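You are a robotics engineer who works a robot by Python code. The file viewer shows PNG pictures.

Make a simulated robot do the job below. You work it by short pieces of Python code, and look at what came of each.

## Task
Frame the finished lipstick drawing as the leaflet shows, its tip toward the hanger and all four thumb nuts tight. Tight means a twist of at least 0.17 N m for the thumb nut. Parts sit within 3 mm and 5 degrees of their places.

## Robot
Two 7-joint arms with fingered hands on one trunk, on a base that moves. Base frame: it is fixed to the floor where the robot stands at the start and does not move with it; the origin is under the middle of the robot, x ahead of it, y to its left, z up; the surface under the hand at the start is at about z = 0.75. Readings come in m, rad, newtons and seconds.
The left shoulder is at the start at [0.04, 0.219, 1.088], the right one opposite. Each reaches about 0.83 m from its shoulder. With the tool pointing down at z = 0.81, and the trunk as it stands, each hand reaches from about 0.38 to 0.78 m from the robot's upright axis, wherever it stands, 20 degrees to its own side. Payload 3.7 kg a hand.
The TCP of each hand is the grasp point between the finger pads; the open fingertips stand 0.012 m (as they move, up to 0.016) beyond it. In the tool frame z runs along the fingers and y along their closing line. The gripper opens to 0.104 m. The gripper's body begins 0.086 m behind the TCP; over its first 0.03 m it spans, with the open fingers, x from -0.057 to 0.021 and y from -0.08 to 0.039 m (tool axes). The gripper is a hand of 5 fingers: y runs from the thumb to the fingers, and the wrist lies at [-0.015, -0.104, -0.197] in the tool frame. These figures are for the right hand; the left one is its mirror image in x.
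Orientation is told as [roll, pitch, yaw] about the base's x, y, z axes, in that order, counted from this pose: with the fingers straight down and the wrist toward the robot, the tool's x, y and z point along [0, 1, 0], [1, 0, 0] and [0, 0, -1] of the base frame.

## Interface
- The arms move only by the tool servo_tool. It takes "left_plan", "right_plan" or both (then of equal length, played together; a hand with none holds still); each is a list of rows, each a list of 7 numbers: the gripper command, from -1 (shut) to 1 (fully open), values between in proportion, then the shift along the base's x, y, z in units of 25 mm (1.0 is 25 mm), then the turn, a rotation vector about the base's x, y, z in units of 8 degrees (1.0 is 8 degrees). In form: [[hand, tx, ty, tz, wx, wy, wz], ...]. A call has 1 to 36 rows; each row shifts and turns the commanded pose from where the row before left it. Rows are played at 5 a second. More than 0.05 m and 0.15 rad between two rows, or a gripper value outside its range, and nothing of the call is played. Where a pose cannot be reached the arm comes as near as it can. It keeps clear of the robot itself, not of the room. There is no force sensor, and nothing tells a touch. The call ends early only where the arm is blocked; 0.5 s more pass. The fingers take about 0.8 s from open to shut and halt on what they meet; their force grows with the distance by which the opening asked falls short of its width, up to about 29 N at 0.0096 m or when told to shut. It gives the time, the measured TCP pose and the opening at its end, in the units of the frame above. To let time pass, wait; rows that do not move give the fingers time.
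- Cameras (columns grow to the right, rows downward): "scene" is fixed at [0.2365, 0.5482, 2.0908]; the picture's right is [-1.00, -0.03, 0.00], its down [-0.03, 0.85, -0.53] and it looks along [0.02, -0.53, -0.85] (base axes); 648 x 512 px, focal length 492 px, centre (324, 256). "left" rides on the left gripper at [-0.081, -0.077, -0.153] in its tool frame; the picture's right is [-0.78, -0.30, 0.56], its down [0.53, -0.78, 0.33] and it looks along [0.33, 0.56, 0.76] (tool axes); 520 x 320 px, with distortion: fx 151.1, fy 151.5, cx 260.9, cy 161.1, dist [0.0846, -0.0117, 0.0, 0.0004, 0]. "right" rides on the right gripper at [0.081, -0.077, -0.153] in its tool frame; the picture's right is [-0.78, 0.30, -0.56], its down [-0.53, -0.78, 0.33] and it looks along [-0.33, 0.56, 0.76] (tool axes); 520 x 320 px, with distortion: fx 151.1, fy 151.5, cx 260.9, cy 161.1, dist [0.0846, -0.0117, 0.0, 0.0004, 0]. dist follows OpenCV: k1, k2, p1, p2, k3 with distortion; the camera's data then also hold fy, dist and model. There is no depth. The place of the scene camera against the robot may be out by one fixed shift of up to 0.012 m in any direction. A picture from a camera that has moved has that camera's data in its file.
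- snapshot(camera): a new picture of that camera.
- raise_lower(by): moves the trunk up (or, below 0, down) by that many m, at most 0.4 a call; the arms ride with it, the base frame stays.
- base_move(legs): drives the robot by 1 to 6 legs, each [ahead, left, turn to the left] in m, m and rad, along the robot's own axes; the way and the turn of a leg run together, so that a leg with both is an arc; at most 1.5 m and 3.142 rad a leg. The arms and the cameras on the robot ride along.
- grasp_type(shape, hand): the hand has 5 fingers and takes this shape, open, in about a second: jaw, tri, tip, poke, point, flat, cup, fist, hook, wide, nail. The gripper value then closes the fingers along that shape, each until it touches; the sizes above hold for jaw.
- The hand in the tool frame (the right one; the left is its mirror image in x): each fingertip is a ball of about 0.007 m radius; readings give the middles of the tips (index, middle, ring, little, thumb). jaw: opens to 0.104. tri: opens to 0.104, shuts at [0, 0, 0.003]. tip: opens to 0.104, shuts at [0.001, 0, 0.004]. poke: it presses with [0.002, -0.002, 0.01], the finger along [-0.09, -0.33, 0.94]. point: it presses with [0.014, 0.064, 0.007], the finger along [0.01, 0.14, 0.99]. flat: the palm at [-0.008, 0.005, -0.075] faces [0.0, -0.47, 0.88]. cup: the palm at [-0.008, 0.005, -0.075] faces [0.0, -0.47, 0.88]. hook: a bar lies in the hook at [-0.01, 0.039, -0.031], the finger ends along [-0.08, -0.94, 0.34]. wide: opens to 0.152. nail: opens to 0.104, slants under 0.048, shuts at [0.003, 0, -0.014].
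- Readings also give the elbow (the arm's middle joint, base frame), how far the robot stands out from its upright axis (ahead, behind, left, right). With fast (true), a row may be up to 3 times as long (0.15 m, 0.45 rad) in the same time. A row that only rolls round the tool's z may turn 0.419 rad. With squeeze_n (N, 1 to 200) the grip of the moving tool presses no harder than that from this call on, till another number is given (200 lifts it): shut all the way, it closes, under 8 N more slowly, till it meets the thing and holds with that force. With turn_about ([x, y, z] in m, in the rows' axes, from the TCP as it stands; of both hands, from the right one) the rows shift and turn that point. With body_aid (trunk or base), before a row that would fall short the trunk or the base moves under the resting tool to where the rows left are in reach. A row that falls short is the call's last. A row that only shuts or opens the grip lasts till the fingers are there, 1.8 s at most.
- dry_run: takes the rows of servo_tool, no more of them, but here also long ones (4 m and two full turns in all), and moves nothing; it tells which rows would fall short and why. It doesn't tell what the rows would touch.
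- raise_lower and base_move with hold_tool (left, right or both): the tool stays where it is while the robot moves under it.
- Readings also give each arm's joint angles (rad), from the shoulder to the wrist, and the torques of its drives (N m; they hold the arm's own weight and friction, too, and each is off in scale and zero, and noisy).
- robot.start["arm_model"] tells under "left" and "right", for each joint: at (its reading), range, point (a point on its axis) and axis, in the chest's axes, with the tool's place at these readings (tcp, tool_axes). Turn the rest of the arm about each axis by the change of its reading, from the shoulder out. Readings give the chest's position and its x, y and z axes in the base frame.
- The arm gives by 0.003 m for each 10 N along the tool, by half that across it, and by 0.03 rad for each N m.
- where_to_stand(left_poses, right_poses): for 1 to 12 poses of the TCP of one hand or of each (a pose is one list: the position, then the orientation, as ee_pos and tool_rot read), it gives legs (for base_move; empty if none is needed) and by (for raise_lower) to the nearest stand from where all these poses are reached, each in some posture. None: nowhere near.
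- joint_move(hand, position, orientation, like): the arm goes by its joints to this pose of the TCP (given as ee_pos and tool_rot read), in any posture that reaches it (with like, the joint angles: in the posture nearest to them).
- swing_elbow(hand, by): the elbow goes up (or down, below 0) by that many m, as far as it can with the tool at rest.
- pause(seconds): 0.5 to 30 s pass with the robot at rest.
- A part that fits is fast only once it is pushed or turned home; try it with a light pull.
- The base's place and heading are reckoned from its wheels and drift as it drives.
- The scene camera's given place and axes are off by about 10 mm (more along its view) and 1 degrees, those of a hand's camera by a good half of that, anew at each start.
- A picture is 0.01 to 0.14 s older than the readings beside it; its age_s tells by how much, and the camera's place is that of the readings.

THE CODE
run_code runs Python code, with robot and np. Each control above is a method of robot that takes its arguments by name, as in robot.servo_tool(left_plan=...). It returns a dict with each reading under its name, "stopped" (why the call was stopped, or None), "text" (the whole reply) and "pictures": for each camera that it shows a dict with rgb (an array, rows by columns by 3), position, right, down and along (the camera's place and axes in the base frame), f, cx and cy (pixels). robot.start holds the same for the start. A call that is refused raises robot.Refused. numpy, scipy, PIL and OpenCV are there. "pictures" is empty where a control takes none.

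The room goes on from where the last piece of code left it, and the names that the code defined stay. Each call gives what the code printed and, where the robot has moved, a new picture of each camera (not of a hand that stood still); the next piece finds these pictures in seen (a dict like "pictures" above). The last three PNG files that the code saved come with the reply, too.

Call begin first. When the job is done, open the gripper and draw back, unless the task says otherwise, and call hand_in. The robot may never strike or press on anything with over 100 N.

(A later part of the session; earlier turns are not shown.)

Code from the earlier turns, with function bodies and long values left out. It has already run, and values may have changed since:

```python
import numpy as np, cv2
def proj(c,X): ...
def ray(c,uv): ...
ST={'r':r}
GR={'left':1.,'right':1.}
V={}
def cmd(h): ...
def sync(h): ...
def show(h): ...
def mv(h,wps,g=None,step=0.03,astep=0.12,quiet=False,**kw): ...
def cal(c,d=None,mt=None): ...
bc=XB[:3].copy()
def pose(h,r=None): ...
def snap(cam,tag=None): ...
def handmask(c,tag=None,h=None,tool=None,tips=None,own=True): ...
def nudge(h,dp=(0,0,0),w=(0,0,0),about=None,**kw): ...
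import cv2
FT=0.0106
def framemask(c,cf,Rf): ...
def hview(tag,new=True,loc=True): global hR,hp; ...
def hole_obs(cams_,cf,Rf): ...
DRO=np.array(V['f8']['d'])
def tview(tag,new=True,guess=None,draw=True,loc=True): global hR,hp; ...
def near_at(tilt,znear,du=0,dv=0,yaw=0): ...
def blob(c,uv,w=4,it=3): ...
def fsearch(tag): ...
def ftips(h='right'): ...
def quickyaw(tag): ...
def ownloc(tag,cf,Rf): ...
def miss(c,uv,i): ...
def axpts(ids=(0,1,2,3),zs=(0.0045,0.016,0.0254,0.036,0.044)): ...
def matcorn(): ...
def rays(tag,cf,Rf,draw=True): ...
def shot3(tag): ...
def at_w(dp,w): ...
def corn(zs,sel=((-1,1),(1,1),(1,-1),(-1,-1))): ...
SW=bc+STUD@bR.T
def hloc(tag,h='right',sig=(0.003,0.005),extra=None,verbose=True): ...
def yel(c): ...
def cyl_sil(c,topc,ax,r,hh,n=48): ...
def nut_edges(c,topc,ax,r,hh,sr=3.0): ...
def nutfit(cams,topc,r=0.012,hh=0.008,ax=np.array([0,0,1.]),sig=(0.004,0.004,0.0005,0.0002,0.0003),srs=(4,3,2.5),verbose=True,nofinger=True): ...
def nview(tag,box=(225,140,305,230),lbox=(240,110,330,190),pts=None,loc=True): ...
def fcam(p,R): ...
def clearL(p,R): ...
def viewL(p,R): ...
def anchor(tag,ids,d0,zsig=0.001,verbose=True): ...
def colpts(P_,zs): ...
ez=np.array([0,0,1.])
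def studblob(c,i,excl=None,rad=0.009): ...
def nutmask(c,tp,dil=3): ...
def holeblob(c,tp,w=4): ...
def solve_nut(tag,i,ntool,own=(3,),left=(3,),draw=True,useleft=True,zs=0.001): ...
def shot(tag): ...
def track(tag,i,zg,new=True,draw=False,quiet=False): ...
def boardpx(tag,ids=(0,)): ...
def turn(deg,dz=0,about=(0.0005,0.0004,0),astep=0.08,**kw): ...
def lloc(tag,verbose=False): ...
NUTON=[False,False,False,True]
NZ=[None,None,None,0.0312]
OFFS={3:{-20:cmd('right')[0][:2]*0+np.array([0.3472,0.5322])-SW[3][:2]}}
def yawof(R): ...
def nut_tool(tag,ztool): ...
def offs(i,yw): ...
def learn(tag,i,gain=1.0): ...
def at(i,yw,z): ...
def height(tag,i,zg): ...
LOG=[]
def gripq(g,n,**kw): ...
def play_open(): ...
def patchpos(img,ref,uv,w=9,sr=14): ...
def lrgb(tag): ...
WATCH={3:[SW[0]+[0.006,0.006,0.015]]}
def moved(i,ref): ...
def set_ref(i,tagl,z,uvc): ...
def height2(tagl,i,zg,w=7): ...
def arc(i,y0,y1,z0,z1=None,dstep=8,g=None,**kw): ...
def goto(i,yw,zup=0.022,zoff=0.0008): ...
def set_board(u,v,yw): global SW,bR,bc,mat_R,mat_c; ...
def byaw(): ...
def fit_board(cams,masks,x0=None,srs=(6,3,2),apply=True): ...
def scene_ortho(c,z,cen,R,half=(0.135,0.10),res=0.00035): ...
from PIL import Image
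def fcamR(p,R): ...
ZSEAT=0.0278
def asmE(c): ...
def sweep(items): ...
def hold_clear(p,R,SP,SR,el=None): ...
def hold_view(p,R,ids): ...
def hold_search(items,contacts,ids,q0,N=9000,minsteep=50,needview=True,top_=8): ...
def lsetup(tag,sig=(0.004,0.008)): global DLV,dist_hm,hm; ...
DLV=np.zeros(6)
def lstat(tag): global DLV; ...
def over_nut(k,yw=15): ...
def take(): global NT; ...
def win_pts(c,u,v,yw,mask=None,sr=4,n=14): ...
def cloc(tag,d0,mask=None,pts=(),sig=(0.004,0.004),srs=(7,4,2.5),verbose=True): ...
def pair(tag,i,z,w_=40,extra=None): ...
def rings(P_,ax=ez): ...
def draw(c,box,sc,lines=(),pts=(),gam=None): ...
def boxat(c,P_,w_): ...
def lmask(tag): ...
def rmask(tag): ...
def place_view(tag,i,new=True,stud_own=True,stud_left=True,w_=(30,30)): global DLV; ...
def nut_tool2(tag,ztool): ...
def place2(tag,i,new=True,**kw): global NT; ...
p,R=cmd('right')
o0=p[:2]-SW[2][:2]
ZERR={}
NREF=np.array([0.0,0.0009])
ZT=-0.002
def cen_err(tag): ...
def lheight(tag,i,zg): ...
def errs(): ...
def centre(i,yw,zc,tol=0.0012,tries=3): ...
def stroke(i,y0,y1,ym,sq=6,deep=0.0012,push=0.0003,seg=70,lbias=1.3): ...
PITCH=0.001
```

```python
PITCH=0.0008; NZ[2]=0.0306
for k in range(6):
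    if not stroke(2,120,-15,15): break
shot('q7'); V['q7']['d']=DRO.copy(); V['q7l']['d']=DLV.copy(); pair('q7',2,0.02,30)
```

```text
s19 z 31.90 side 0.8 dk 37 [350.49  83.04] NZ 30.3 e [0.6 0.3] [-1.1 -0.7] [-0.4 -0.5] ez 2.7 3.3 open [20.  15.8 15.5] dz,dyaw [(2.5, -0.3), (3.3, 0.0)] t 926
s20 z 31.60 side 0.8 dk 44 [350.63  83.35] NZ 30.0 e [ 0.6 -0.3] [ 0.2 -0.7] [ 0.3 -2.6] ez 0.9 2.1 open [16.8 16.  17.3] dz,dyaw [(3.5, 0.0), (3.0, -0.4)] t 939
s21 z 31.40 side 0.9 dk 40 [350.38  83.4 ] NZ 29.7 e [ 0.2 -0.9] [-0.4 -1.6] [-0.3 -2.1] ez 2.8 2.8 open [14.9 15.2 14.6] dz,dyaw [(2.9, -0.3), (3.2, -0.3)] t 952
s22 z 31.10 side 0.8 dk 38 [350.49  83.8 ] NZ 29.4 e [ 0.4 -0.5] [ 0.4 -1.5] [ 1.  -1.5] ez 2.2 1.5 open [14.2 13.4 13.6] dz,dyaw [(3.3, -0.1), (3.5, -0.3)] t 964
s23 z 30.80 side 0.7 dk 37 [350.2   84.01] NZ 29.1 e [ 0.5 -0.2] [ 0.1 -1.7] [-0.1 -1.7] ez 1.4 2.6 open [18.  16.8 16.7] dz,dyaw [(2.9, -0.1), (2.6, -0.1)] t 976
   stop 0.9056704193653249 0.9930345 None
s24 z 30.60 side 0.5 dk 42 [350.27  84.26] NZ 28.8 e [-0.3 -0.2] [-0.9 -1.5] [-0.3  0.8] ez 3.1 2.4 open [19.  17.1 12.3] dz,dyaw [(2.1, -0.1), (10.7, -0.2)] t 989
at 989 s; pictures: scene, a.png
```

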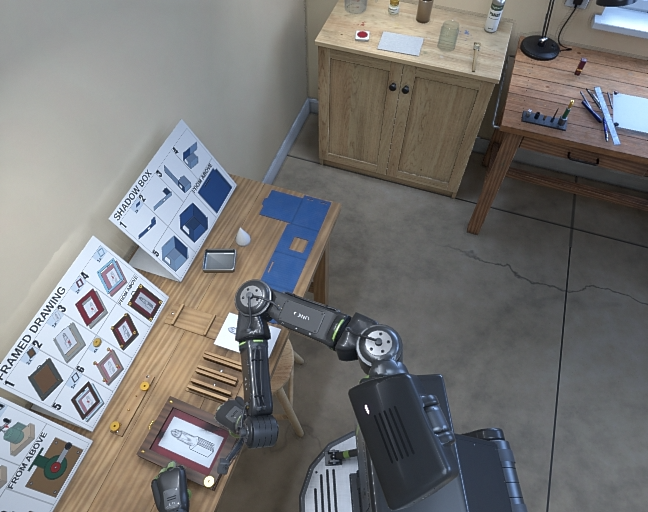

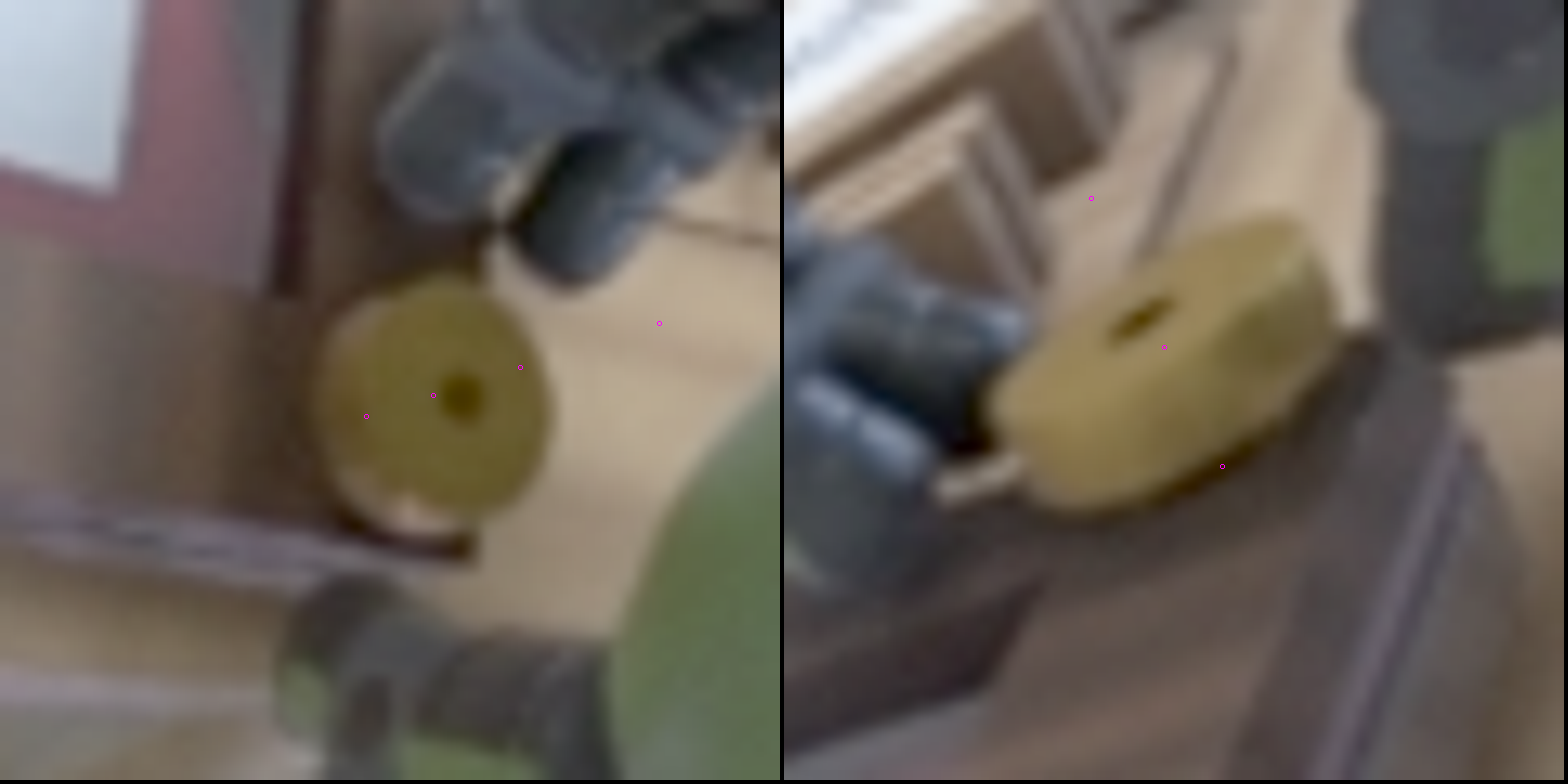

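```python
zc=NZ[2]-0.0012-ZERR[2]; print(zc,ZERR,OFFS[2]); arc(2,-15,15,zc)
for k in range(7):
    mv('right',[at(2,15,zc-0.0015*k)],step=0.001,quiet=True) if k else None
    shot('z%d'%k); ep,ew=errs(); tq=np.round(ST['r']['right_joint torques'],1); V['z%d'%k]['d']=DRO.copy()
    ho,dk=holeblob(cal('z%d'%k),SW[2]+[0,0,0.029],3)
    print('cmd %.1f read %.1f'%(1000*(zc-0.0015*k),1000*(pose('right')[0][2]-bc[2])),'err',np.round(ep,1),tq,np.round(ho,2))
    if ep[2]>6.0: break
ims=[]
for j in range(0,k+1,2):
    V['z%dl'%j]['d']=DLV.copy(); cl=cal('z%dl'%j); ims.append(draw(cl,boxat(cl,SW[2]+[0,0,0.02],36),6))
Image.fromarray(np.hstack(ims)).save('a.png')
```

```text
0.025194289715019438 {2: np.float64(0.0024057102849805528)} {-15: array([-0.0002, -0.0037]), 15: array([-0.0006, -0.0027]), 120: array([-0.0015, -0.004 ])}
cmd 25.2 read 29.8 err [2.8 0.6 4.6] [11.5  1.2  4.6  1.4 -0.8 -0.2 -0. ] [263.3  191.58]
cmd 23.7 read 26.9 err [2.9 2.  3.2] [11.   0.6  4.3  0.8 -0.7 -0.2  0. ] [264.26 191.46]
cmd 22.2 read 26.6 err [3.3 2.2 4.4] [11.4  0.9  4.   0.8 -0.3  0.1 -0.1] [264.46 191.62]
cmd 20.7 read 25.2 err [4.5 2.6 4.5] [ 9.5  0.2  2.2  1.2  0.2  0.2 -0. ] [264.83 192.09]
cmd 19.2 read 24.8 err [4.9 3.  5.6] [ 8.7  0.1  2.7  1.3  0.3  0.2 -0. ] [265.16 192.23]
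cmd 17.7 read 25.2 err [5.2 2.4 7.5] [ 6.4  1.2  0.6  0.9  0.9  0.1 -0.1] [264.95 193.05]
at 994 s; pictures: scene, right, a.png
```

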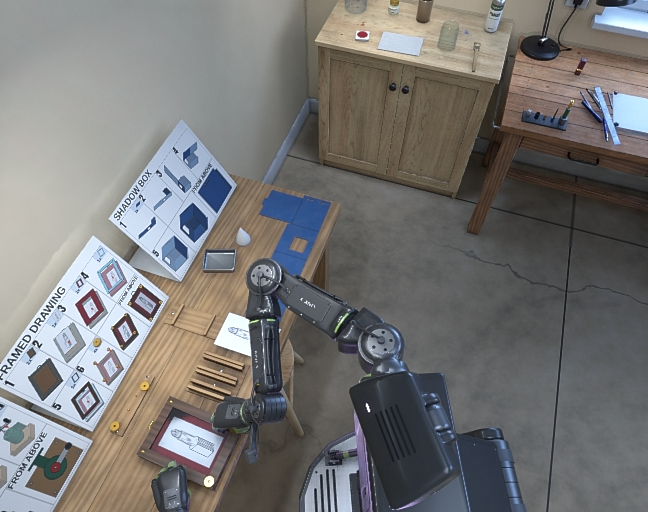

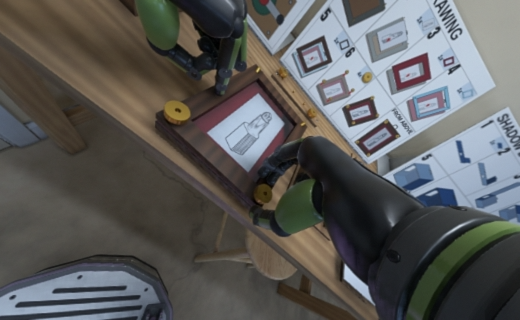

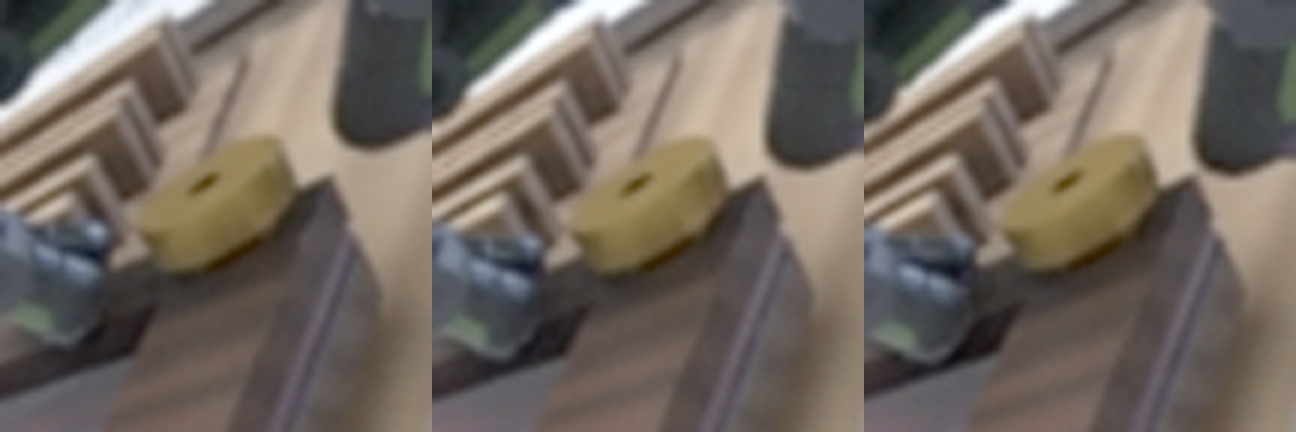

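```python
def tighten(i,y0,y1,zc,sq,step=8,stopz=7.0,save=None):
    yc=int(round(yawof(cmd('right')[1])))
    if GR['right']<-0.9: play_open()
    mv('right',[at(i,yc,zc+0.002)],step=0.002,quiet=True); OFFS[i].setdefault(y0,offs(i,y0))
    if yc!=y0: arc(i,yc,y0,zc+0.002)
    mv('right',[at(i,y0,zc)],step=0.002,quiet=True); e0=centre(i,y0,zc); ep0,ew0=errs(); shot('t_ref'); print('open: e',e0,'err',np.round(ep0,1),np.round(ew0,2),np.round(ST['r']['right_joint torques'],1))
    gripq(-1,3,squeeze_n=sq); ys=np.linspace(y0,y1,int(round(abs(y1-y0)/step))+1); out=[]; ims=[]
    for a_,b_ in zip(np.r_[y0,ys[:-1]],ys):
        if a_!=b_: arc(i,a_,b_,zc)
        ep,ew=errs(); d_,q_=moved(i,'t_refl'); F=ftips()*1000; snap('right','t'); V['t']['d']=DRO.copy(); c=cal('t'); ho,dk=blob(c,(263.8,191.6),4,it=5); ims.append(draw(c,(240,165,290,220),4))
        out.append((b_,ew[2],ep[2])); print('%5.1f'%b_,'err',np.round(ep,1),np.round(ew,2),'open %.1f'%(1000*ST['r']['right_opening']),'tips',np.round(F[[0,1,4],:2],0).tolist(),'hole',np.round(ho,1),np.round(ST['r']['right_joint torques'],1),'board %.1f'%d_)
        if ep[2]-ep0[2]>4 or d_>3 or ST['r']['right_opening']<0.004 or ST['r']['stopped']: print('   stop'); break
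    while len(ims)%7: ims.append(ims[0]*0)
    Image.fromarray(np.vstack([np.hstack(ims[k:k+7]) for k in range(0,len(ims),7)])).save('a.png')
    play_open(); ep,ew=errs(); print('open: err',np.round(ep,1),np.round(ew,2),np.round(ST['r']['right_joint torques'],1)); return out
o_=tighten(2,80,-15,0.0232,15)
```

```text
open: e [0.2 1. ] err [ 2.9 -0.3  4.5] [-0.09  0.13 -0.06] [10.  -0.4  4.4  0.7 -0.2  0.4 -0. ]
 80.0 err [2.9 0.2 4.9] [ 0.02  0.11 -0.06] open 15.1 tips [[10.0, 11.0], [-9.0, 13.0], [0.0, -14.0]] hole [263.3 189.6] [ 8.6 -1.1  2.3  0.8 -0.1  0.3 -0. ] board 1.5
 72.1 err [1.2 0.2 8.3] [ 0.36  0.   -0.16] open 12.3 tips [[9.0, 11.0], [-9.0, 12.0], [1.0, -12.0]] hole [262.5 190.2] [ 4.6 -2.3  0.5 -0.6 -0.5  0.2 -0.1] board 3.0
STOPPED: stopped in row 1 (right hand): the arm was blocked; the commanded pose is now the measured one
!! off by [ 4.221   1.7112 13.4714  0.7239 -0.0445  7.758 ] time_s: 1002.2
left_ee_pos: [0.5807, 0.3568, 0.7886]
left_tool_rot: [0.049, -0.499, -1.24]
left_opening: 0.0002
left_shape: poke
left_fingertips: [[-0.002, 0.0009, 0.0032], [0.0101, -0.0041, -0.0474], [0.0251, -0.0067, -0.0548], [0.0373, -0.0092, -0.0603], [-0.0061, -0.0033, -0.0414]]
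left_joint angles: [1.204, 0.497, -1.599, 1.44, 2.229, -0.344, -1.105]
left_joint torques: [12.61, 0.14, 6.32, 2.5
Traceback (most recent call last):
  File "code252", line 16, in <module>
    o_=tighten(2,80,-15,0.0232,15)
  File "code252", line 9, in tighten
    if a_!=b_: arc(i,a_,b_,zc)
               ~~~^^^^^^^^^^^^
  File "code218", line 3, in arc
    return mv('right',[at(i,y0+(y1-y0)*k/n_,z0+(z1-z0)*k/n_) for k in range(1,n_+1)],g=g,step=0.03,astep=0.149,quiet=True,**kw)
  File "code123", line 11, in play
    guard(); return _play0(h,rows,**kw)
                    ~~~~~~^^^^^^^^^^^^^
RuntimeError: move fell short
at 1002 s; pictures: scene, right
```

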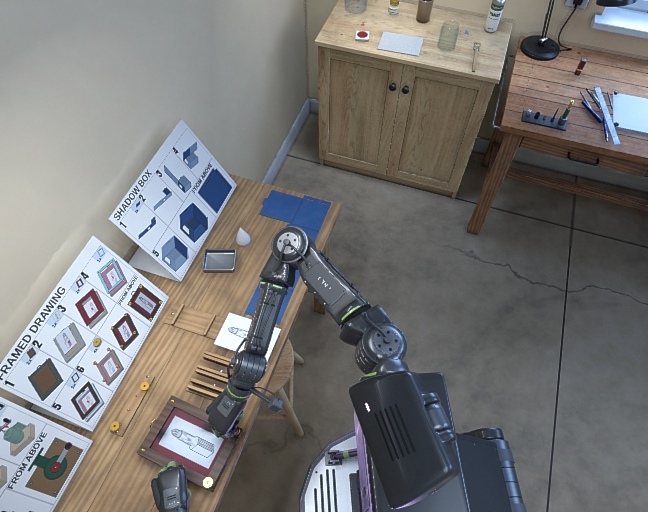

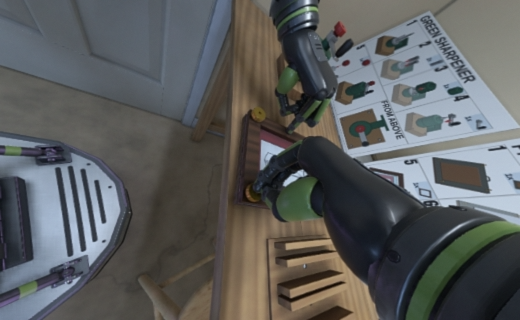

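```python
sync('right'); show('right'); print(cmd('right')[0],np.round(ftips()[[0,1,4]]*1000,1).tolist(),np.round(ST['r']['right_joint torques'],1))
shot('r0'); V['r0l']['d']=DLV.copy()
nudge('right',(0,0,0.008),step=0.003); play_open(); show('right'); shot('r1'); V['r1l']['d']=DLV.copy(); show('left')
print(lheight('r1',2,0.0303),[np.round(patchpos(lrgb('r1l'),lrgb('s24l'),uv)[0],2).tolist() for uv in (proj(cal('s24l'),WATCH[2][0])[0],(330,128),(372,88),(440,135))])
V['t_refl']['d']=DLV.copy()
Image.fromarray(np.hstack([draw(cal(t),boxat(cal('r1l'),SW[2]+[0,0,0.025],36),8) for t in ('t_refl','r0l','r1l')])).save('a.png')
```

```text
right p [0.3414 0.4035 0.8028] rpy [ 0.2 -0.7 71.9] err [0. 0. 0. 0. 0. 0.] open 0.0069 q [ 1.72  1.03 -2.11  2.23  0.94 -0.64  0.71] t 1002.2
[0.3414 0.4035 0.8028] [[7.6, 2.3, 0.5], [-10.6, 1.7, -0.1], [-0.1, 3.5, -4.1]] [ 8.9 -1.7  4.2  1.  -0.2  0.5 -0. ]
right p [0.3397 0.4054 0.8112] rpy [ 0.2 -0.8 71.9] err [-1.7  1.9  0.4  0.1 -0.1 -0. ] open 0.0378 q [ 1.74  1.03 -2.1   2.24  0.95 -0.65  0.71] t 1005.9
left p [0.41   0.5447 0.789 ] rpy [  2.8 -28.6 -49.2] err [ 4.5  1.5  5.2 -0.1 -0.3  0.2] open 0.0002 q [ 1.21  0.5  -1.6   1.44  2.23 -0.34 -1.1 ] t 1005.9
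(np.float64(31.200000000000003), np.float64(-0.27), np.float64(38.375), array([354.6024,  85.1592])) [[-1.22, 2.91], [0.81, 1.7], [5.05, 0.89], [1.18, 0.18]]
at 1006 s; pictures: scene, right, a.png
```

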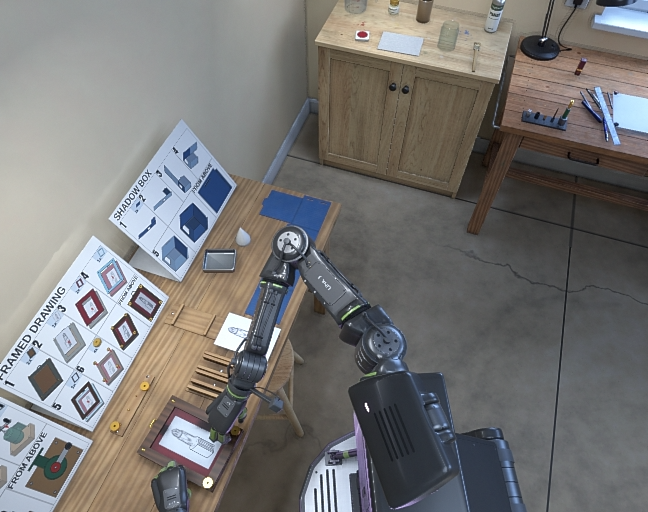

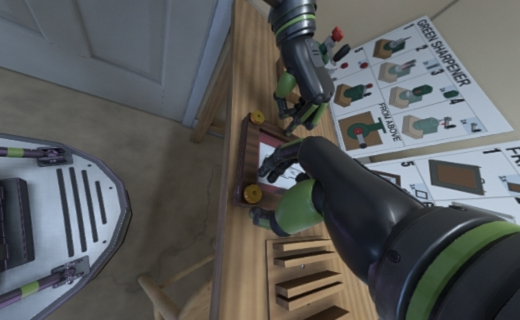

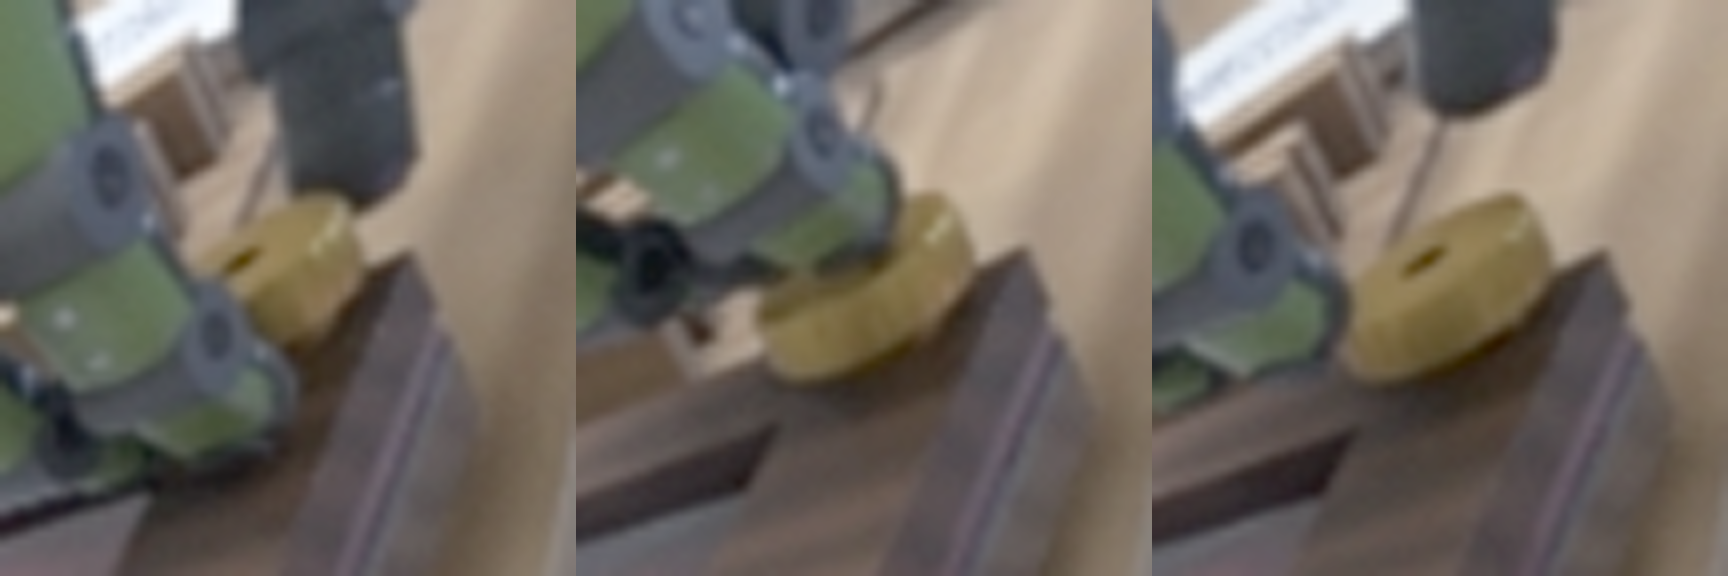

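```python
def refit_board(tag):
    shot(tag); snap('scene',tag+'s'); V[tag]['d']=DRO.copy(); V[tag+'l']['d']=DLV.copy(); cs1=cal(tag+'s')
    old=SW.copy(); fit_board([cs1],[handmask(cs1,tag,'right',cal(tag)['tool'])|handmask(cs1,tag+'l','left',cal(tag+'l')['tool'])],srs=(4,3,2)); print('   studs moved',np.round((SW-old)[:,:2]*1000,1).tolist())
mv('right',[at(2,72,0.045),at(2,10,0.045)],step=0.01,astep=0.14,quiet=True)
refit_board('r2'); cl=cloc('r2l',DLV,mask=lmask('r2'),sig=(0.003,0.003)); DLV=V['r2l']['d'].copy(); print(lheight('r2',2,0.0303))
mv('right',[at(2,15,0.036)],step=0.004,quiet=True); snap('right','c'); nt,dk=nut_tool('c',0.0105); print(nt,dk)
mv('right',[at(2,15,0.0238)],step=0.003,quiet=True); print(centre(2,15,0.0238,tol=0.0008))
PROBE=[]; ims=[]
for yw in range(15,121,15):
    if yw!=15: arc(2,yw-15,yw,0.0238)
    OFFS[2].setdefault(yw,offs(2,yw)); e=centre(2,yw,0.0238,tol=0.001); z0_=errs()[0][2]
    gripq(-1,3,squeeze_n=3); F=ftips()*1000; snap('right','t'); V['t']['d']=DRO.copy(); c=cal('t'); ims.append(draw(c,(240,165,290,220),7)); nt,dk=nut_tool('t',ZT)
    print(yw,'e',e,'ez %.1f>%.1f'%(z0_,errs()[0][2]),'open %.1f'%(1000*ST['r']['right_opening']),np.round(F[[0,1,4]],1).tolist(),'nut',np.round(nt[:2]*1000,1),'dist',np.round(np.linalg.norm(F[[0,1,4],:2]-nt[:2]*1000,axis=1),1)); play_open()
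Image.fromarray(np.vstack([np.hstack(ims[:4]),np.hstack(ims[4:8])])).save('a.png')
```

```text
board [432.9 474. ] yaw -0.86 n [42] med 0.27
   studs moved [[3.6, -4.8], [-1.9, -4.8], [-1.9, 3.0], [3.6, 3.1]]
   cloc r2l n 79 med 0.06 d [-5.5  4.8  5.3 -2.  -1.  -1.7] sd [1.5 0.5 0.8 3.8 2.5 3.1] pts []
(np.float64(30.4), np.float64(4.41), np.float64(42.5), array([354.3182,  85.4541]))
[-0.0033  0.0035  0.0105] 25.125
[ 1.5 -0.3]
15 e [-0.8  0.1] ez 1.3>3.0 open 12.8 [[10.3, 11.0, 5.2], [-8.8, 11.6, 3.9], [-0.3, -20.0, 2.8]] nut [-0.  -0.8] dist [15.7 15.2 19.2]
30 e [0.8 0.5] ez 2.3>5.0 open 4.7 [[10.1, 7.1, 4.6], [-7.6, 6.7, 4.9], [-1.4, -21.3, 4.0]] nut [ 1.4 -4.2] dist [14.2 14.1 17.4]
45 e [0.8 0.3] ez 3.5>3.2 open 26.4 [[7.3, 26.3, 4.4], [-9.0, 14.8, 3.4], [-0.4, -17.7, 1.5]] nut [-0.7  1.7] dist [25.9 15.5 19.4]
Traceback (most recent call last):
  File "code254", line 11, in <module>
    OFFS[2].setdefault(yw,offs(2,yw)); e=centre(2,yw,0.0238,tol=0.001); z0_=errs()[0][2]
                                         ~~~~~~^^^^^^^^^^^^^^^^^^^^^^^
  File "code249", line 15, in centre
    assert dk>7 and np.linalg.norm(e)<0.008,('lost the nut',e,dk)
           ^^^^^^^^^^^^^^^^^^^^^^^^^^^^^^^^
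AssertionError: ('lost the nut', array([0.0091, 0.0046]), np.float64(7.5))
at 1028 s; pictures: scene, right
```

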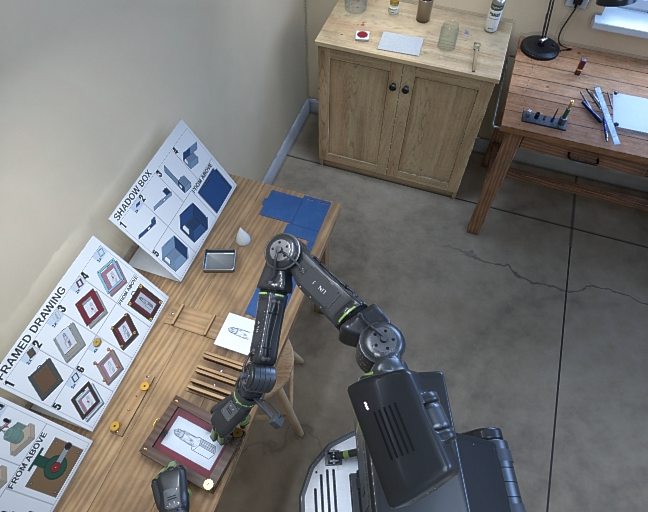

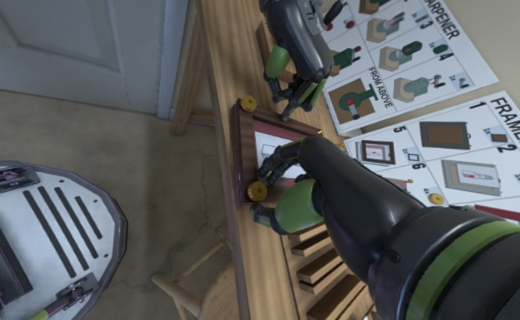

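```python
shot('r3'); print(np.round(ftips()[[0,1,4]]*1000,1).tolist()); show('right'); print(OFFS[2])
nudge('right',(0,0,0.004),step=0.002); shot('r4'); V['r3l']['d']=DLV.copy(); V['r4l']['d']=DLV.copy(); show('right')
a=np.hstack(ims+[draw(cal(t),(240,165,290,220),7) for t in ('r3','r4')])
b=np.hstack([draw(cal(t),boxat(cal('r3l'),SW[2]+[0,0,0.025],35),10) for t in ('r3l','r4l')]); b=np.hstack([b,np.zeros((700,a.shape[1]-1400,3),np.uint8)])
Image.fromarray(np.vstack([a,b])).save('a.png')
```

```text
[[8.7, 25.0, 4.1], [-8.5, 22.8, 3.6], [-0.1, -23.4, 3.3]]
right p [0.3374 0.408  0.7911] rpy [-0.4 -0.5 59.7] err [ 3.1  1.2  1.2  0.2 -0.6 -0.3] open 0.0344 q [ 1.62  0.98 -2.07  2.28  0.65 -0.83  1.13] t 1027.5
{-15: array([-0.0002, -0.0037]), 15: array([ 0.0038, -0.004 ]), 120: array([-0.0015, -0.004 ]), 80: array([-0.0011, -0.0032]), 30: array([ 0.0039, -0.003 ]), 45: array([ 0.0026, -0.003 ]), 60: array([-0.0019, -0.0011])}
right p [0.3333 0.4082 0.795 ] rpy [-0.1 -0.2 60.1] err [-1.   1.4  1.1  0.1 -0.2  0.1] open 0.0337 q [ 1.63  0.98 -2.06  2.29  0.67 -0.83  1.12] t 1028.4
at 1028 s; pictures: scene, right, a.png
```

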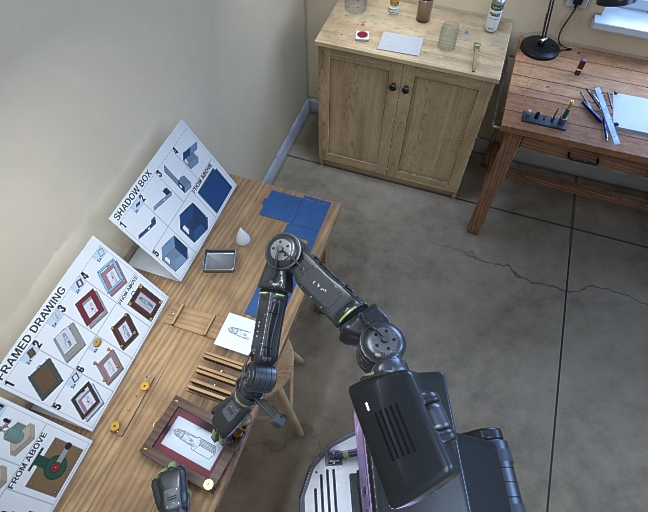

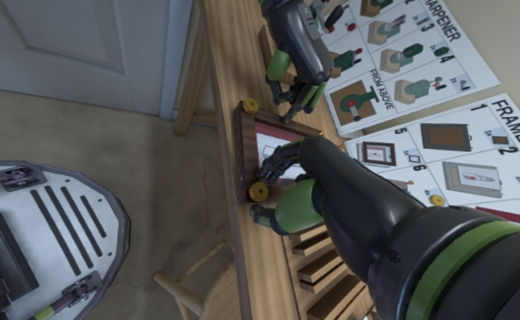

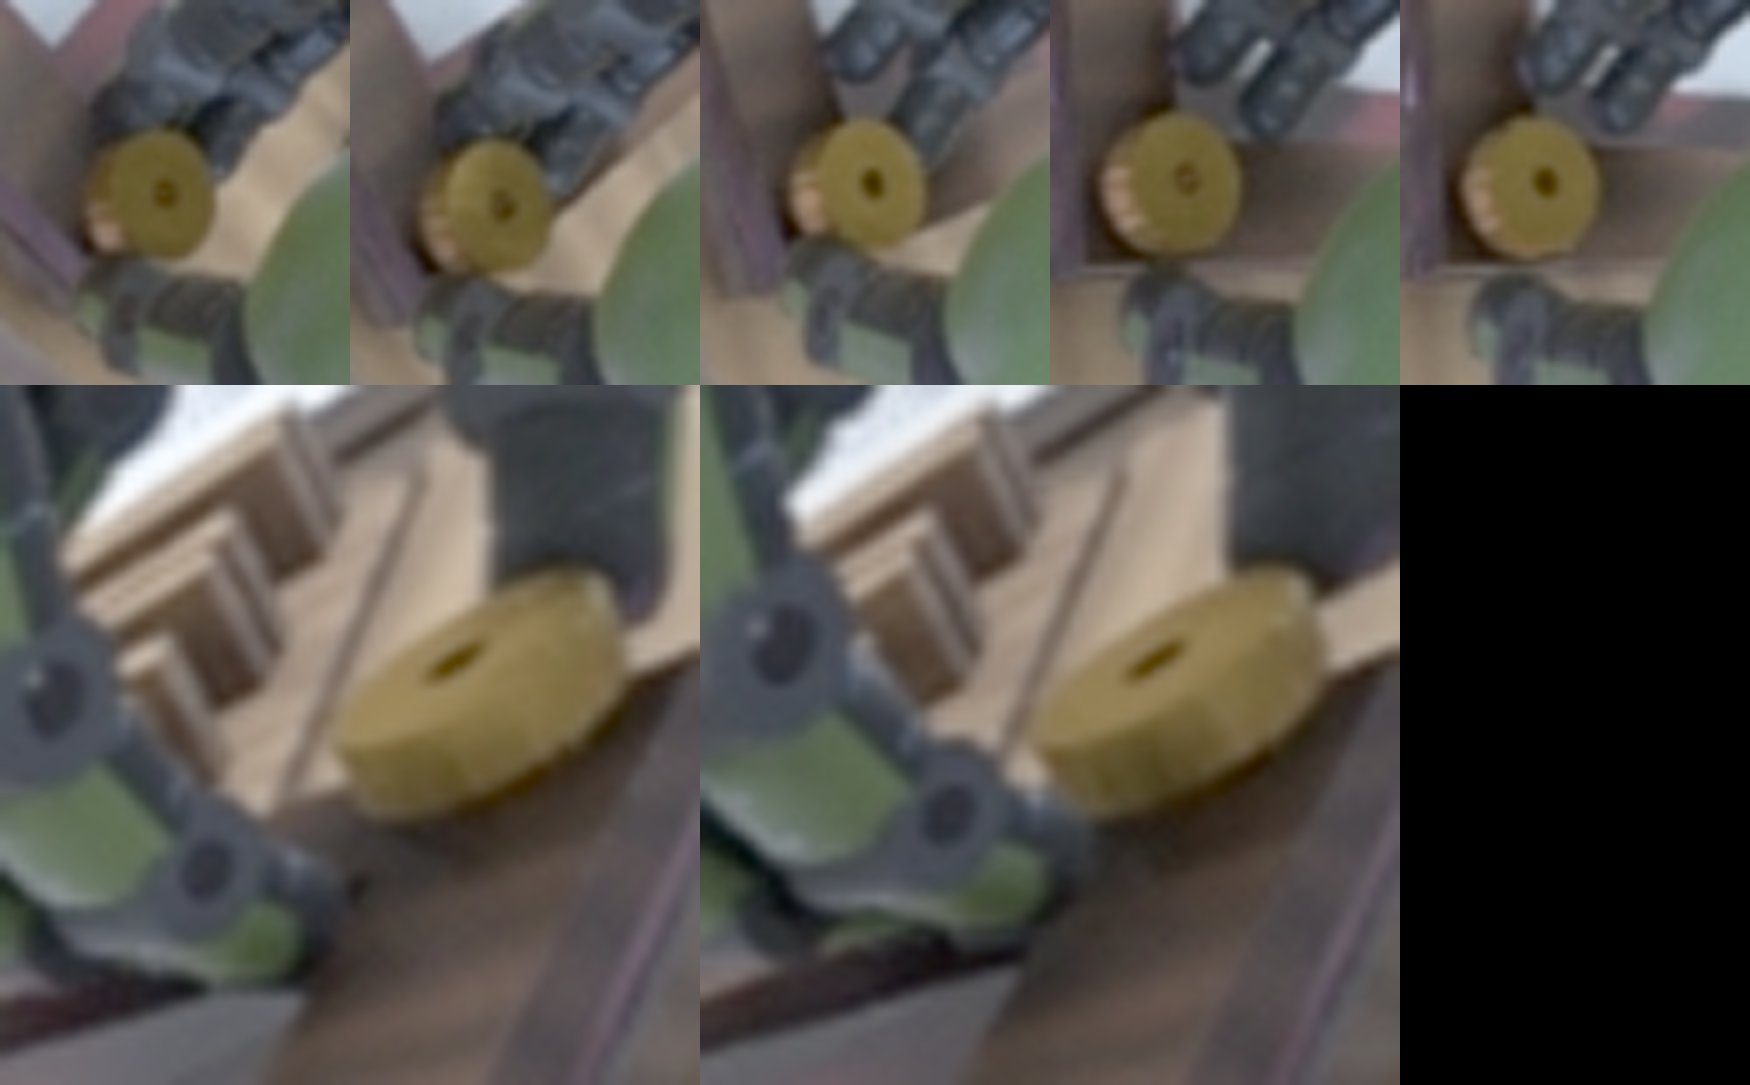

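```python
mv('right',[at(2,60,0.045),at(2,22,0.045),at(2,22,0.040)],step=0.01,astep=0.14,quiet=True)
shot('r5'); V['r5']['d']=DRO.copy(); V['r5l']['d']=DLV.copy(); cl=cloc('r5l',DLV,mask=lmask('r5'),sig=(0.002,0.003)); c=cloc('r5',DRO,mask=rmask('r5'),sig=(0.003,0.003))
p,R=pose('right'); F=p+ftips()@R.T; print(np.round((F-bc)*1000,1))
def ball(c,P_,r):
    d=P_-c['position']; d/=np.linalg.norm(d); e1=np.cross(d,ez); e1/=np.linalg.norm(e1); e2=np.cross(d,e1); a=np.linspace(0,2*np.pi,30); return P_+r*(np.outer(np.cos(a),e1)+np.outer(np.sin(a),e2))
Image.fromarray(np.hstack([draw(cl,boxat(cl,SW[2]+[0,0,0.035],45),10,[ball(cl,F[k],0.007) for k in (0,1,4)]+rings(SW[2]+[0,0,0.029])),draw(c,(225,150,315,240),10,[ball(c,c['tool'][0]+c['tool'][1]@ftips()[k],0.007) for k in (0,1,4)])])).save('a.png')
```

```text
cloc r5l n 82 med 0.07 d [ 5.5  0.9 -0.1  0.5  4.5 24.9] sd [2.4 0.4 0.6 2.8 6.3 8.8] pts []
   cloc r5 n 111 med 0.05 d [ 6.2 -1.3  2.8 -0.2 -2.2 28.2] sd [0.4 0.3 0.8 2.7 2.7 2.2] pts []
[[ -74.3  -50.1   37.3]
 [ -67.5  -66.7   38.1]
 [ -90.7  -93.1   97. ]
 [ -88.  -104.5  103.5]
 [-118.   -79.2   38.7]]
at 1031 s; pictures: scene, right, a.png
```

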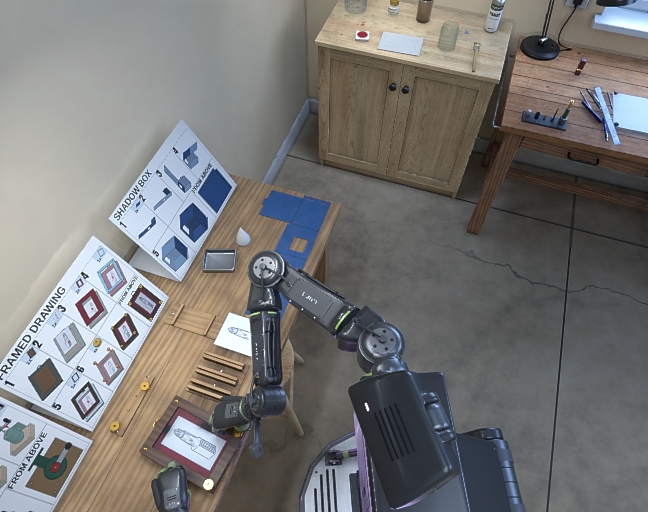

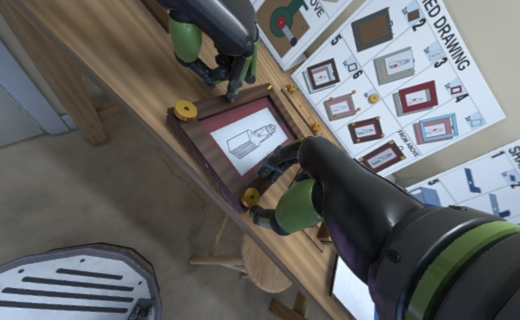

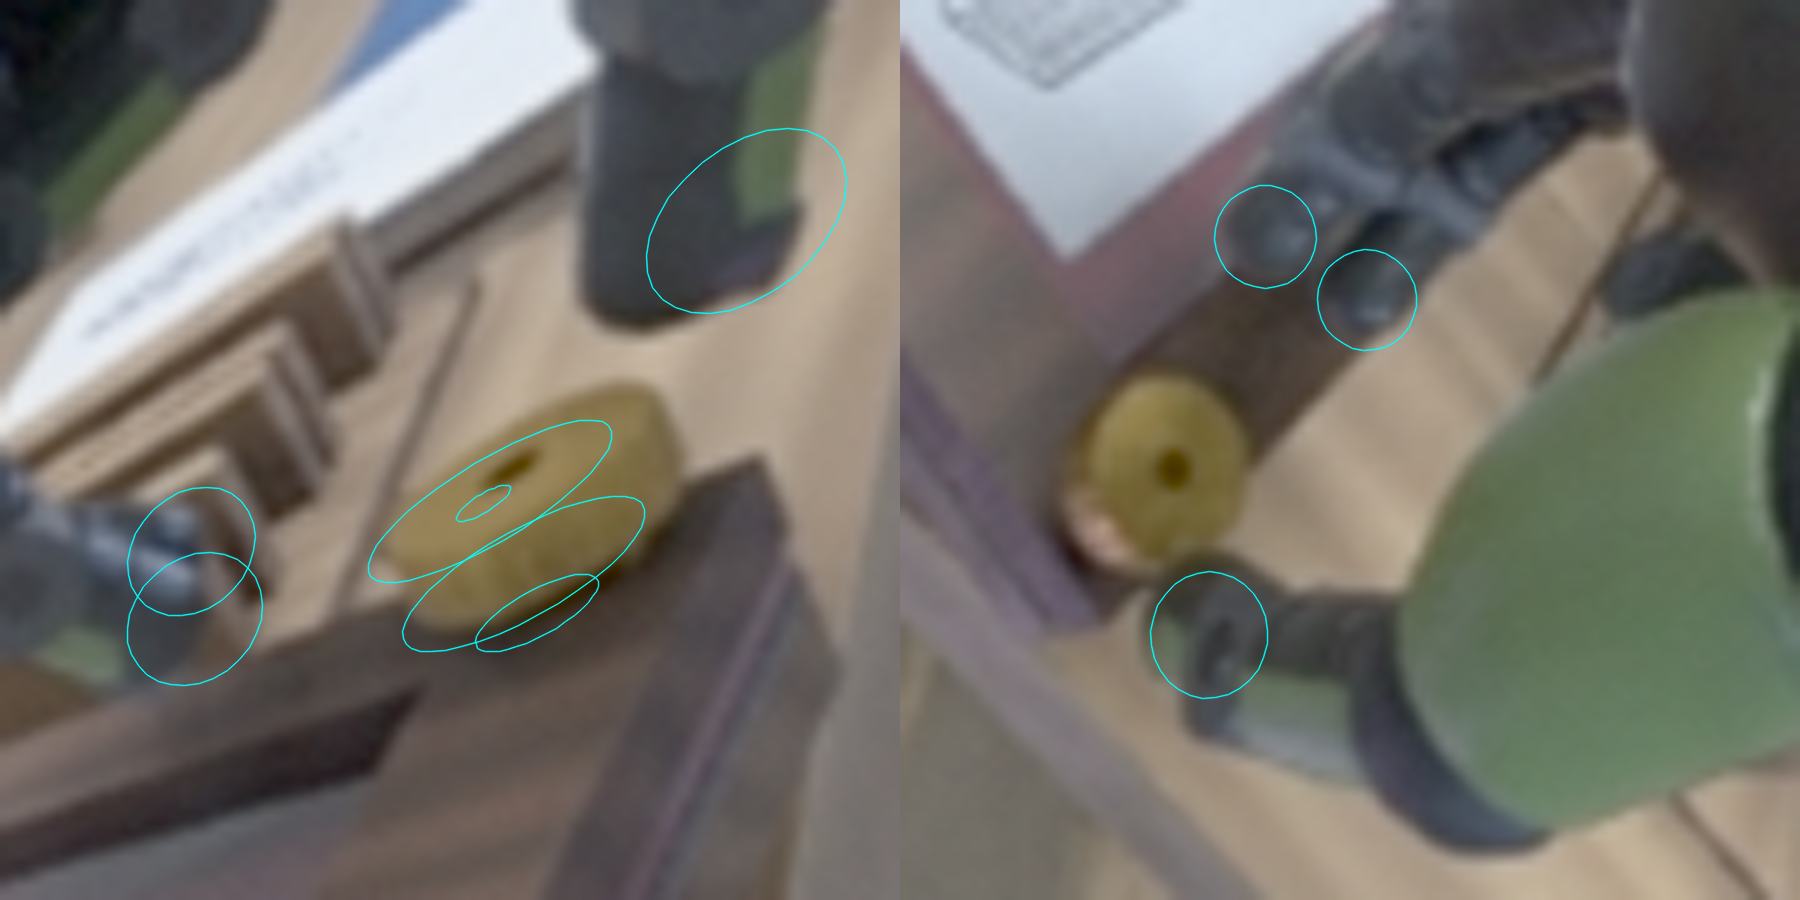

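```python
def refit_board(tag):
    global DLV
    shot(tag); snap('scene',tag+'s'); V[tag]['d']=DRO.copy(); V[tag+'l']['d']=DLV.copy(); cs1=cal(tag+'s')
    old=SW.copy(); fit_board([cs1],[handmask(cs1,tag,'right',cal(tag)['tool'])|handmask(cs1,tag+'l','left',cal(tag+'l')['tool'])],srs=(5,3,2,2)); print('   studs moved',np.round((SW-old)[:,:2]*1000,1).tolist())
    cl=cloc(tag+'l',DLV,mask=lmask(tag),sig=(0.003,0.003)); DLV=V[tag+'l']['d'].copy(); cloc(tag,DRO,mask=rmask(tag),sig=(0.003,0.003))
DLV=V['h3_1l']['d'].copy(); refit_board('r6')
def nutc(tag,zt):
    """nut's top centre in the tool frame from its outline (own camera); falls back on the hole"""
    V[tag]['d']=DRO.copy(); c=cal(tag); t_=c['tool']; g=np.asarray(c['rgb']).astype(np.float32); Y=yel(c); m=(Y>0.2)&(g[...,1]>1.35*g[...,2])&(g[...,0]>0.95*g[...,1])
    uv0=proj(c,t_[0]+t_[1]@[0,0,zt+0.005])[0]; yy,xx=np.mgrid[:320,:520]; m&=np.hypot(xx-uv0[0],yy-uv0[1])<22
    n_,lab,st,ce=cv2.connectedComponentsWithStats(cv2.morphologyEx(m.astype(np.uint8),cv2.MORPH_CLOSE,np.ones((3,3))))
    if n_<2: return None,0
    k=1+st[1:,4].argmax(); d=np.ravel(ray(c,np.array([ce[k]]))); o=c['position']; zz=t_[1][:,2]; g_=t_[0]+zz*(zt+0.0045); s_=((g_-o)@zz)/(d@zz); nt=t_[1].T@(o+s_*d-t_[0]); nt[2]=zt
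    return nt,st[k,4]
for tg in ('r3','r4','s24','s23','z0'): print(tg,np.round(nut_tool(tg,ZT)[0]*1000,1),np.round(nutc(tg,ZT)[0]*1000,1),nutc(tg,ZT)[1])
```

```text
board [427.  473.1] yaw -2.81 n [39] med 0.25
   studs moved [[-3.7, -4.2], [-8.3, -4.0], [-8.1, 2.5], [-3.5, 2.3]]
   cloc r6l n 86 med 0.07 d [-4.4  5.3  4.9 -1.7 -0.1 -1.3] sd [1.4 0.5 0.7 3.5 2.4 2.8] pts []
   cloc r6 n 111 med 0.04 d [-1.6  0.7  2.5  0.4 -2.6 -3. ] sd [0.4 0.3 0.8 2.8 2.8 2. ] pts []
r3 [-5.4  9.4 -2. ] [ 6.9 -2.5 -2. ] 335
r4 [ 4.7 -0.8 -2. ] [ 5.4 -2.  -2. ] 334
s24 [-1.2 -0.3 -2. ] [-1.  0. -2.] 301
s23 [-1.7  0.5 -2. ] [-0.8  0.7 -2. ] 307
z0 [ 0.2  0.1 -2. ] [ 0.4  0.9 -2. ] 297
at 1031 s; pictures: none, as the robot has not moved
```

```python
NREF=np.array([0.0002,0.0014])
def cen_err(tag,zt=None):
    nt,n_=nutc(tag,ZT if zt is None else zt); R=cmd('right')[1]
    return ((R@np.r_[nt[:2]-NREF,0])[:2],n_) if nt is not None else (np.ones(2),0)
def centre(i,yw,zc,tol=0.0012,tries=3,zt=None):
    OFFS[i].setdefault(yw,offs(i,yw))
    for k in range(tries):
        snap('right','c'); e,n_=cen_err('c',zt)
        assert 200<n_<420 and np.linalg.norm(e)<0.009,('lost the nut',e,n_)
        if np.linalg.norm(e)<tol: OFFS[i][yw]=OFFS[i][yw]+0.3*e; break
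        OFFS[i][yw]=OFFS[i][yw]+0.7*e; mv('right',[at(i,yw,zc)],step=0.002,quiet=True)
    return np.round(e*1000,1)
OFFS[2]={-15:np.array([0.0,-0.0025]),15:np.array([0.0,-0.002]),120:np.array([-0.0015,-0.003])}
def rz(): return pose('right')[0][2]-bc[2]
mv('right',[at(2,15,0.040)],step=0.004,quiet=True); print(centre(2,15,0.040,zt=rz()-0.0295-0.002))
ims=[]; ims2=[]
for zc in (0.031,0.0295,0.028,0.0265,0.025,0.0235):
    mv('right',[at(2,15,zc)],step=0.002,quiet=True); r0_=rz(); zt=r0_-0.0295-0.002; e=centre(2,15,zc,tol=0.001,zt=zt)
    gripq(-1,4,squeeze_n=3); F=ftips()*1000; shot('t'); V['t']['d']=DRO.copy(); V['tl']['d']=DLV.copy(); c=cal('t'); cl=cal('tl'); ims.append(draw(c,(240,165,290,220),6)); ims2.append(draw(cl,boxat(cl,SW[2]+[0,0,0.025],25),6))
    print('cmd %.1f read %.1f>%.1f'%(zc*1000,r0_*1000,rz()*1000),'e',e,'open %.1f'%(1000*ST['r']['right_opening']),np.round(F[[0,1,4]],1).tolist(),'span %.1f'%(F[:2,1].mean()-F[4,1]),np.round(ST['r']['right_joint torques'][:4],1)); play_open()
Image.fromarray(np.vstack([np.hstack(ims),np.hstack(ims2)])).save('a.png')
```

```text
[-0.2 -0.1]
cmd 31.0 read 31.9>31.8 e [ 0.9 -0.4] open 15.9 [[7.4, 13.5, 4.5], [-8.9, 16.0, 3.1], [0.0, -17.7, 3.1]] span 32.5 [11.6  1.2  4.2  0.8]
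cmd 29.5 read 29.8>29.9 e [ 0.3 -0.2] open 14.0 [[9.5, 15.0, 4.3], [-8.2, 16.1, 4.3], [1.0, -16.6, 4.3]] span 32.2 [11.8  0.3  4.3  1.3]
cmd 28.0 read 28.6>28.0 e [-0.1 -0.3] open 16.9 [[8.7, 14.2, 3.6], [-9.2, 15.6, 3.5], [0.0, -18.5, 2.6]] span 33.4 [11.6  0.5  4.2  2.2]
cmd 26.5 read 27.6>27.7 e [0.1 1. ] open 17.0 [[8.8, 15.8, 4.3], [-9.1, 15.5, 4.7], [0.6, -17.7, 2.5]] span 33.4 [11.3  0.7  4.   2.2]
cmd 25.0 read 26.0>27.5 e [-0.5  0.3] open 15.5 [[8.9, 16.3, 3.3], [-9.0, 15.8, 4.9], [-0.5, -17.0, 3.3]] span 33.0 [11.4  0.8  3.7  1.2]
cmd 23.5 read 27.5>27.0 e [ 0.1 -0.5] open 14.3 [[9.1, 12.0, 5.1], [-8.7, 16.8, 4.4], [0.5, -19.6, 2.8]] span 34.0 [9.4 1.6 2.5 0.3]
at 1058 s; pictures: scene, right, a.png
```

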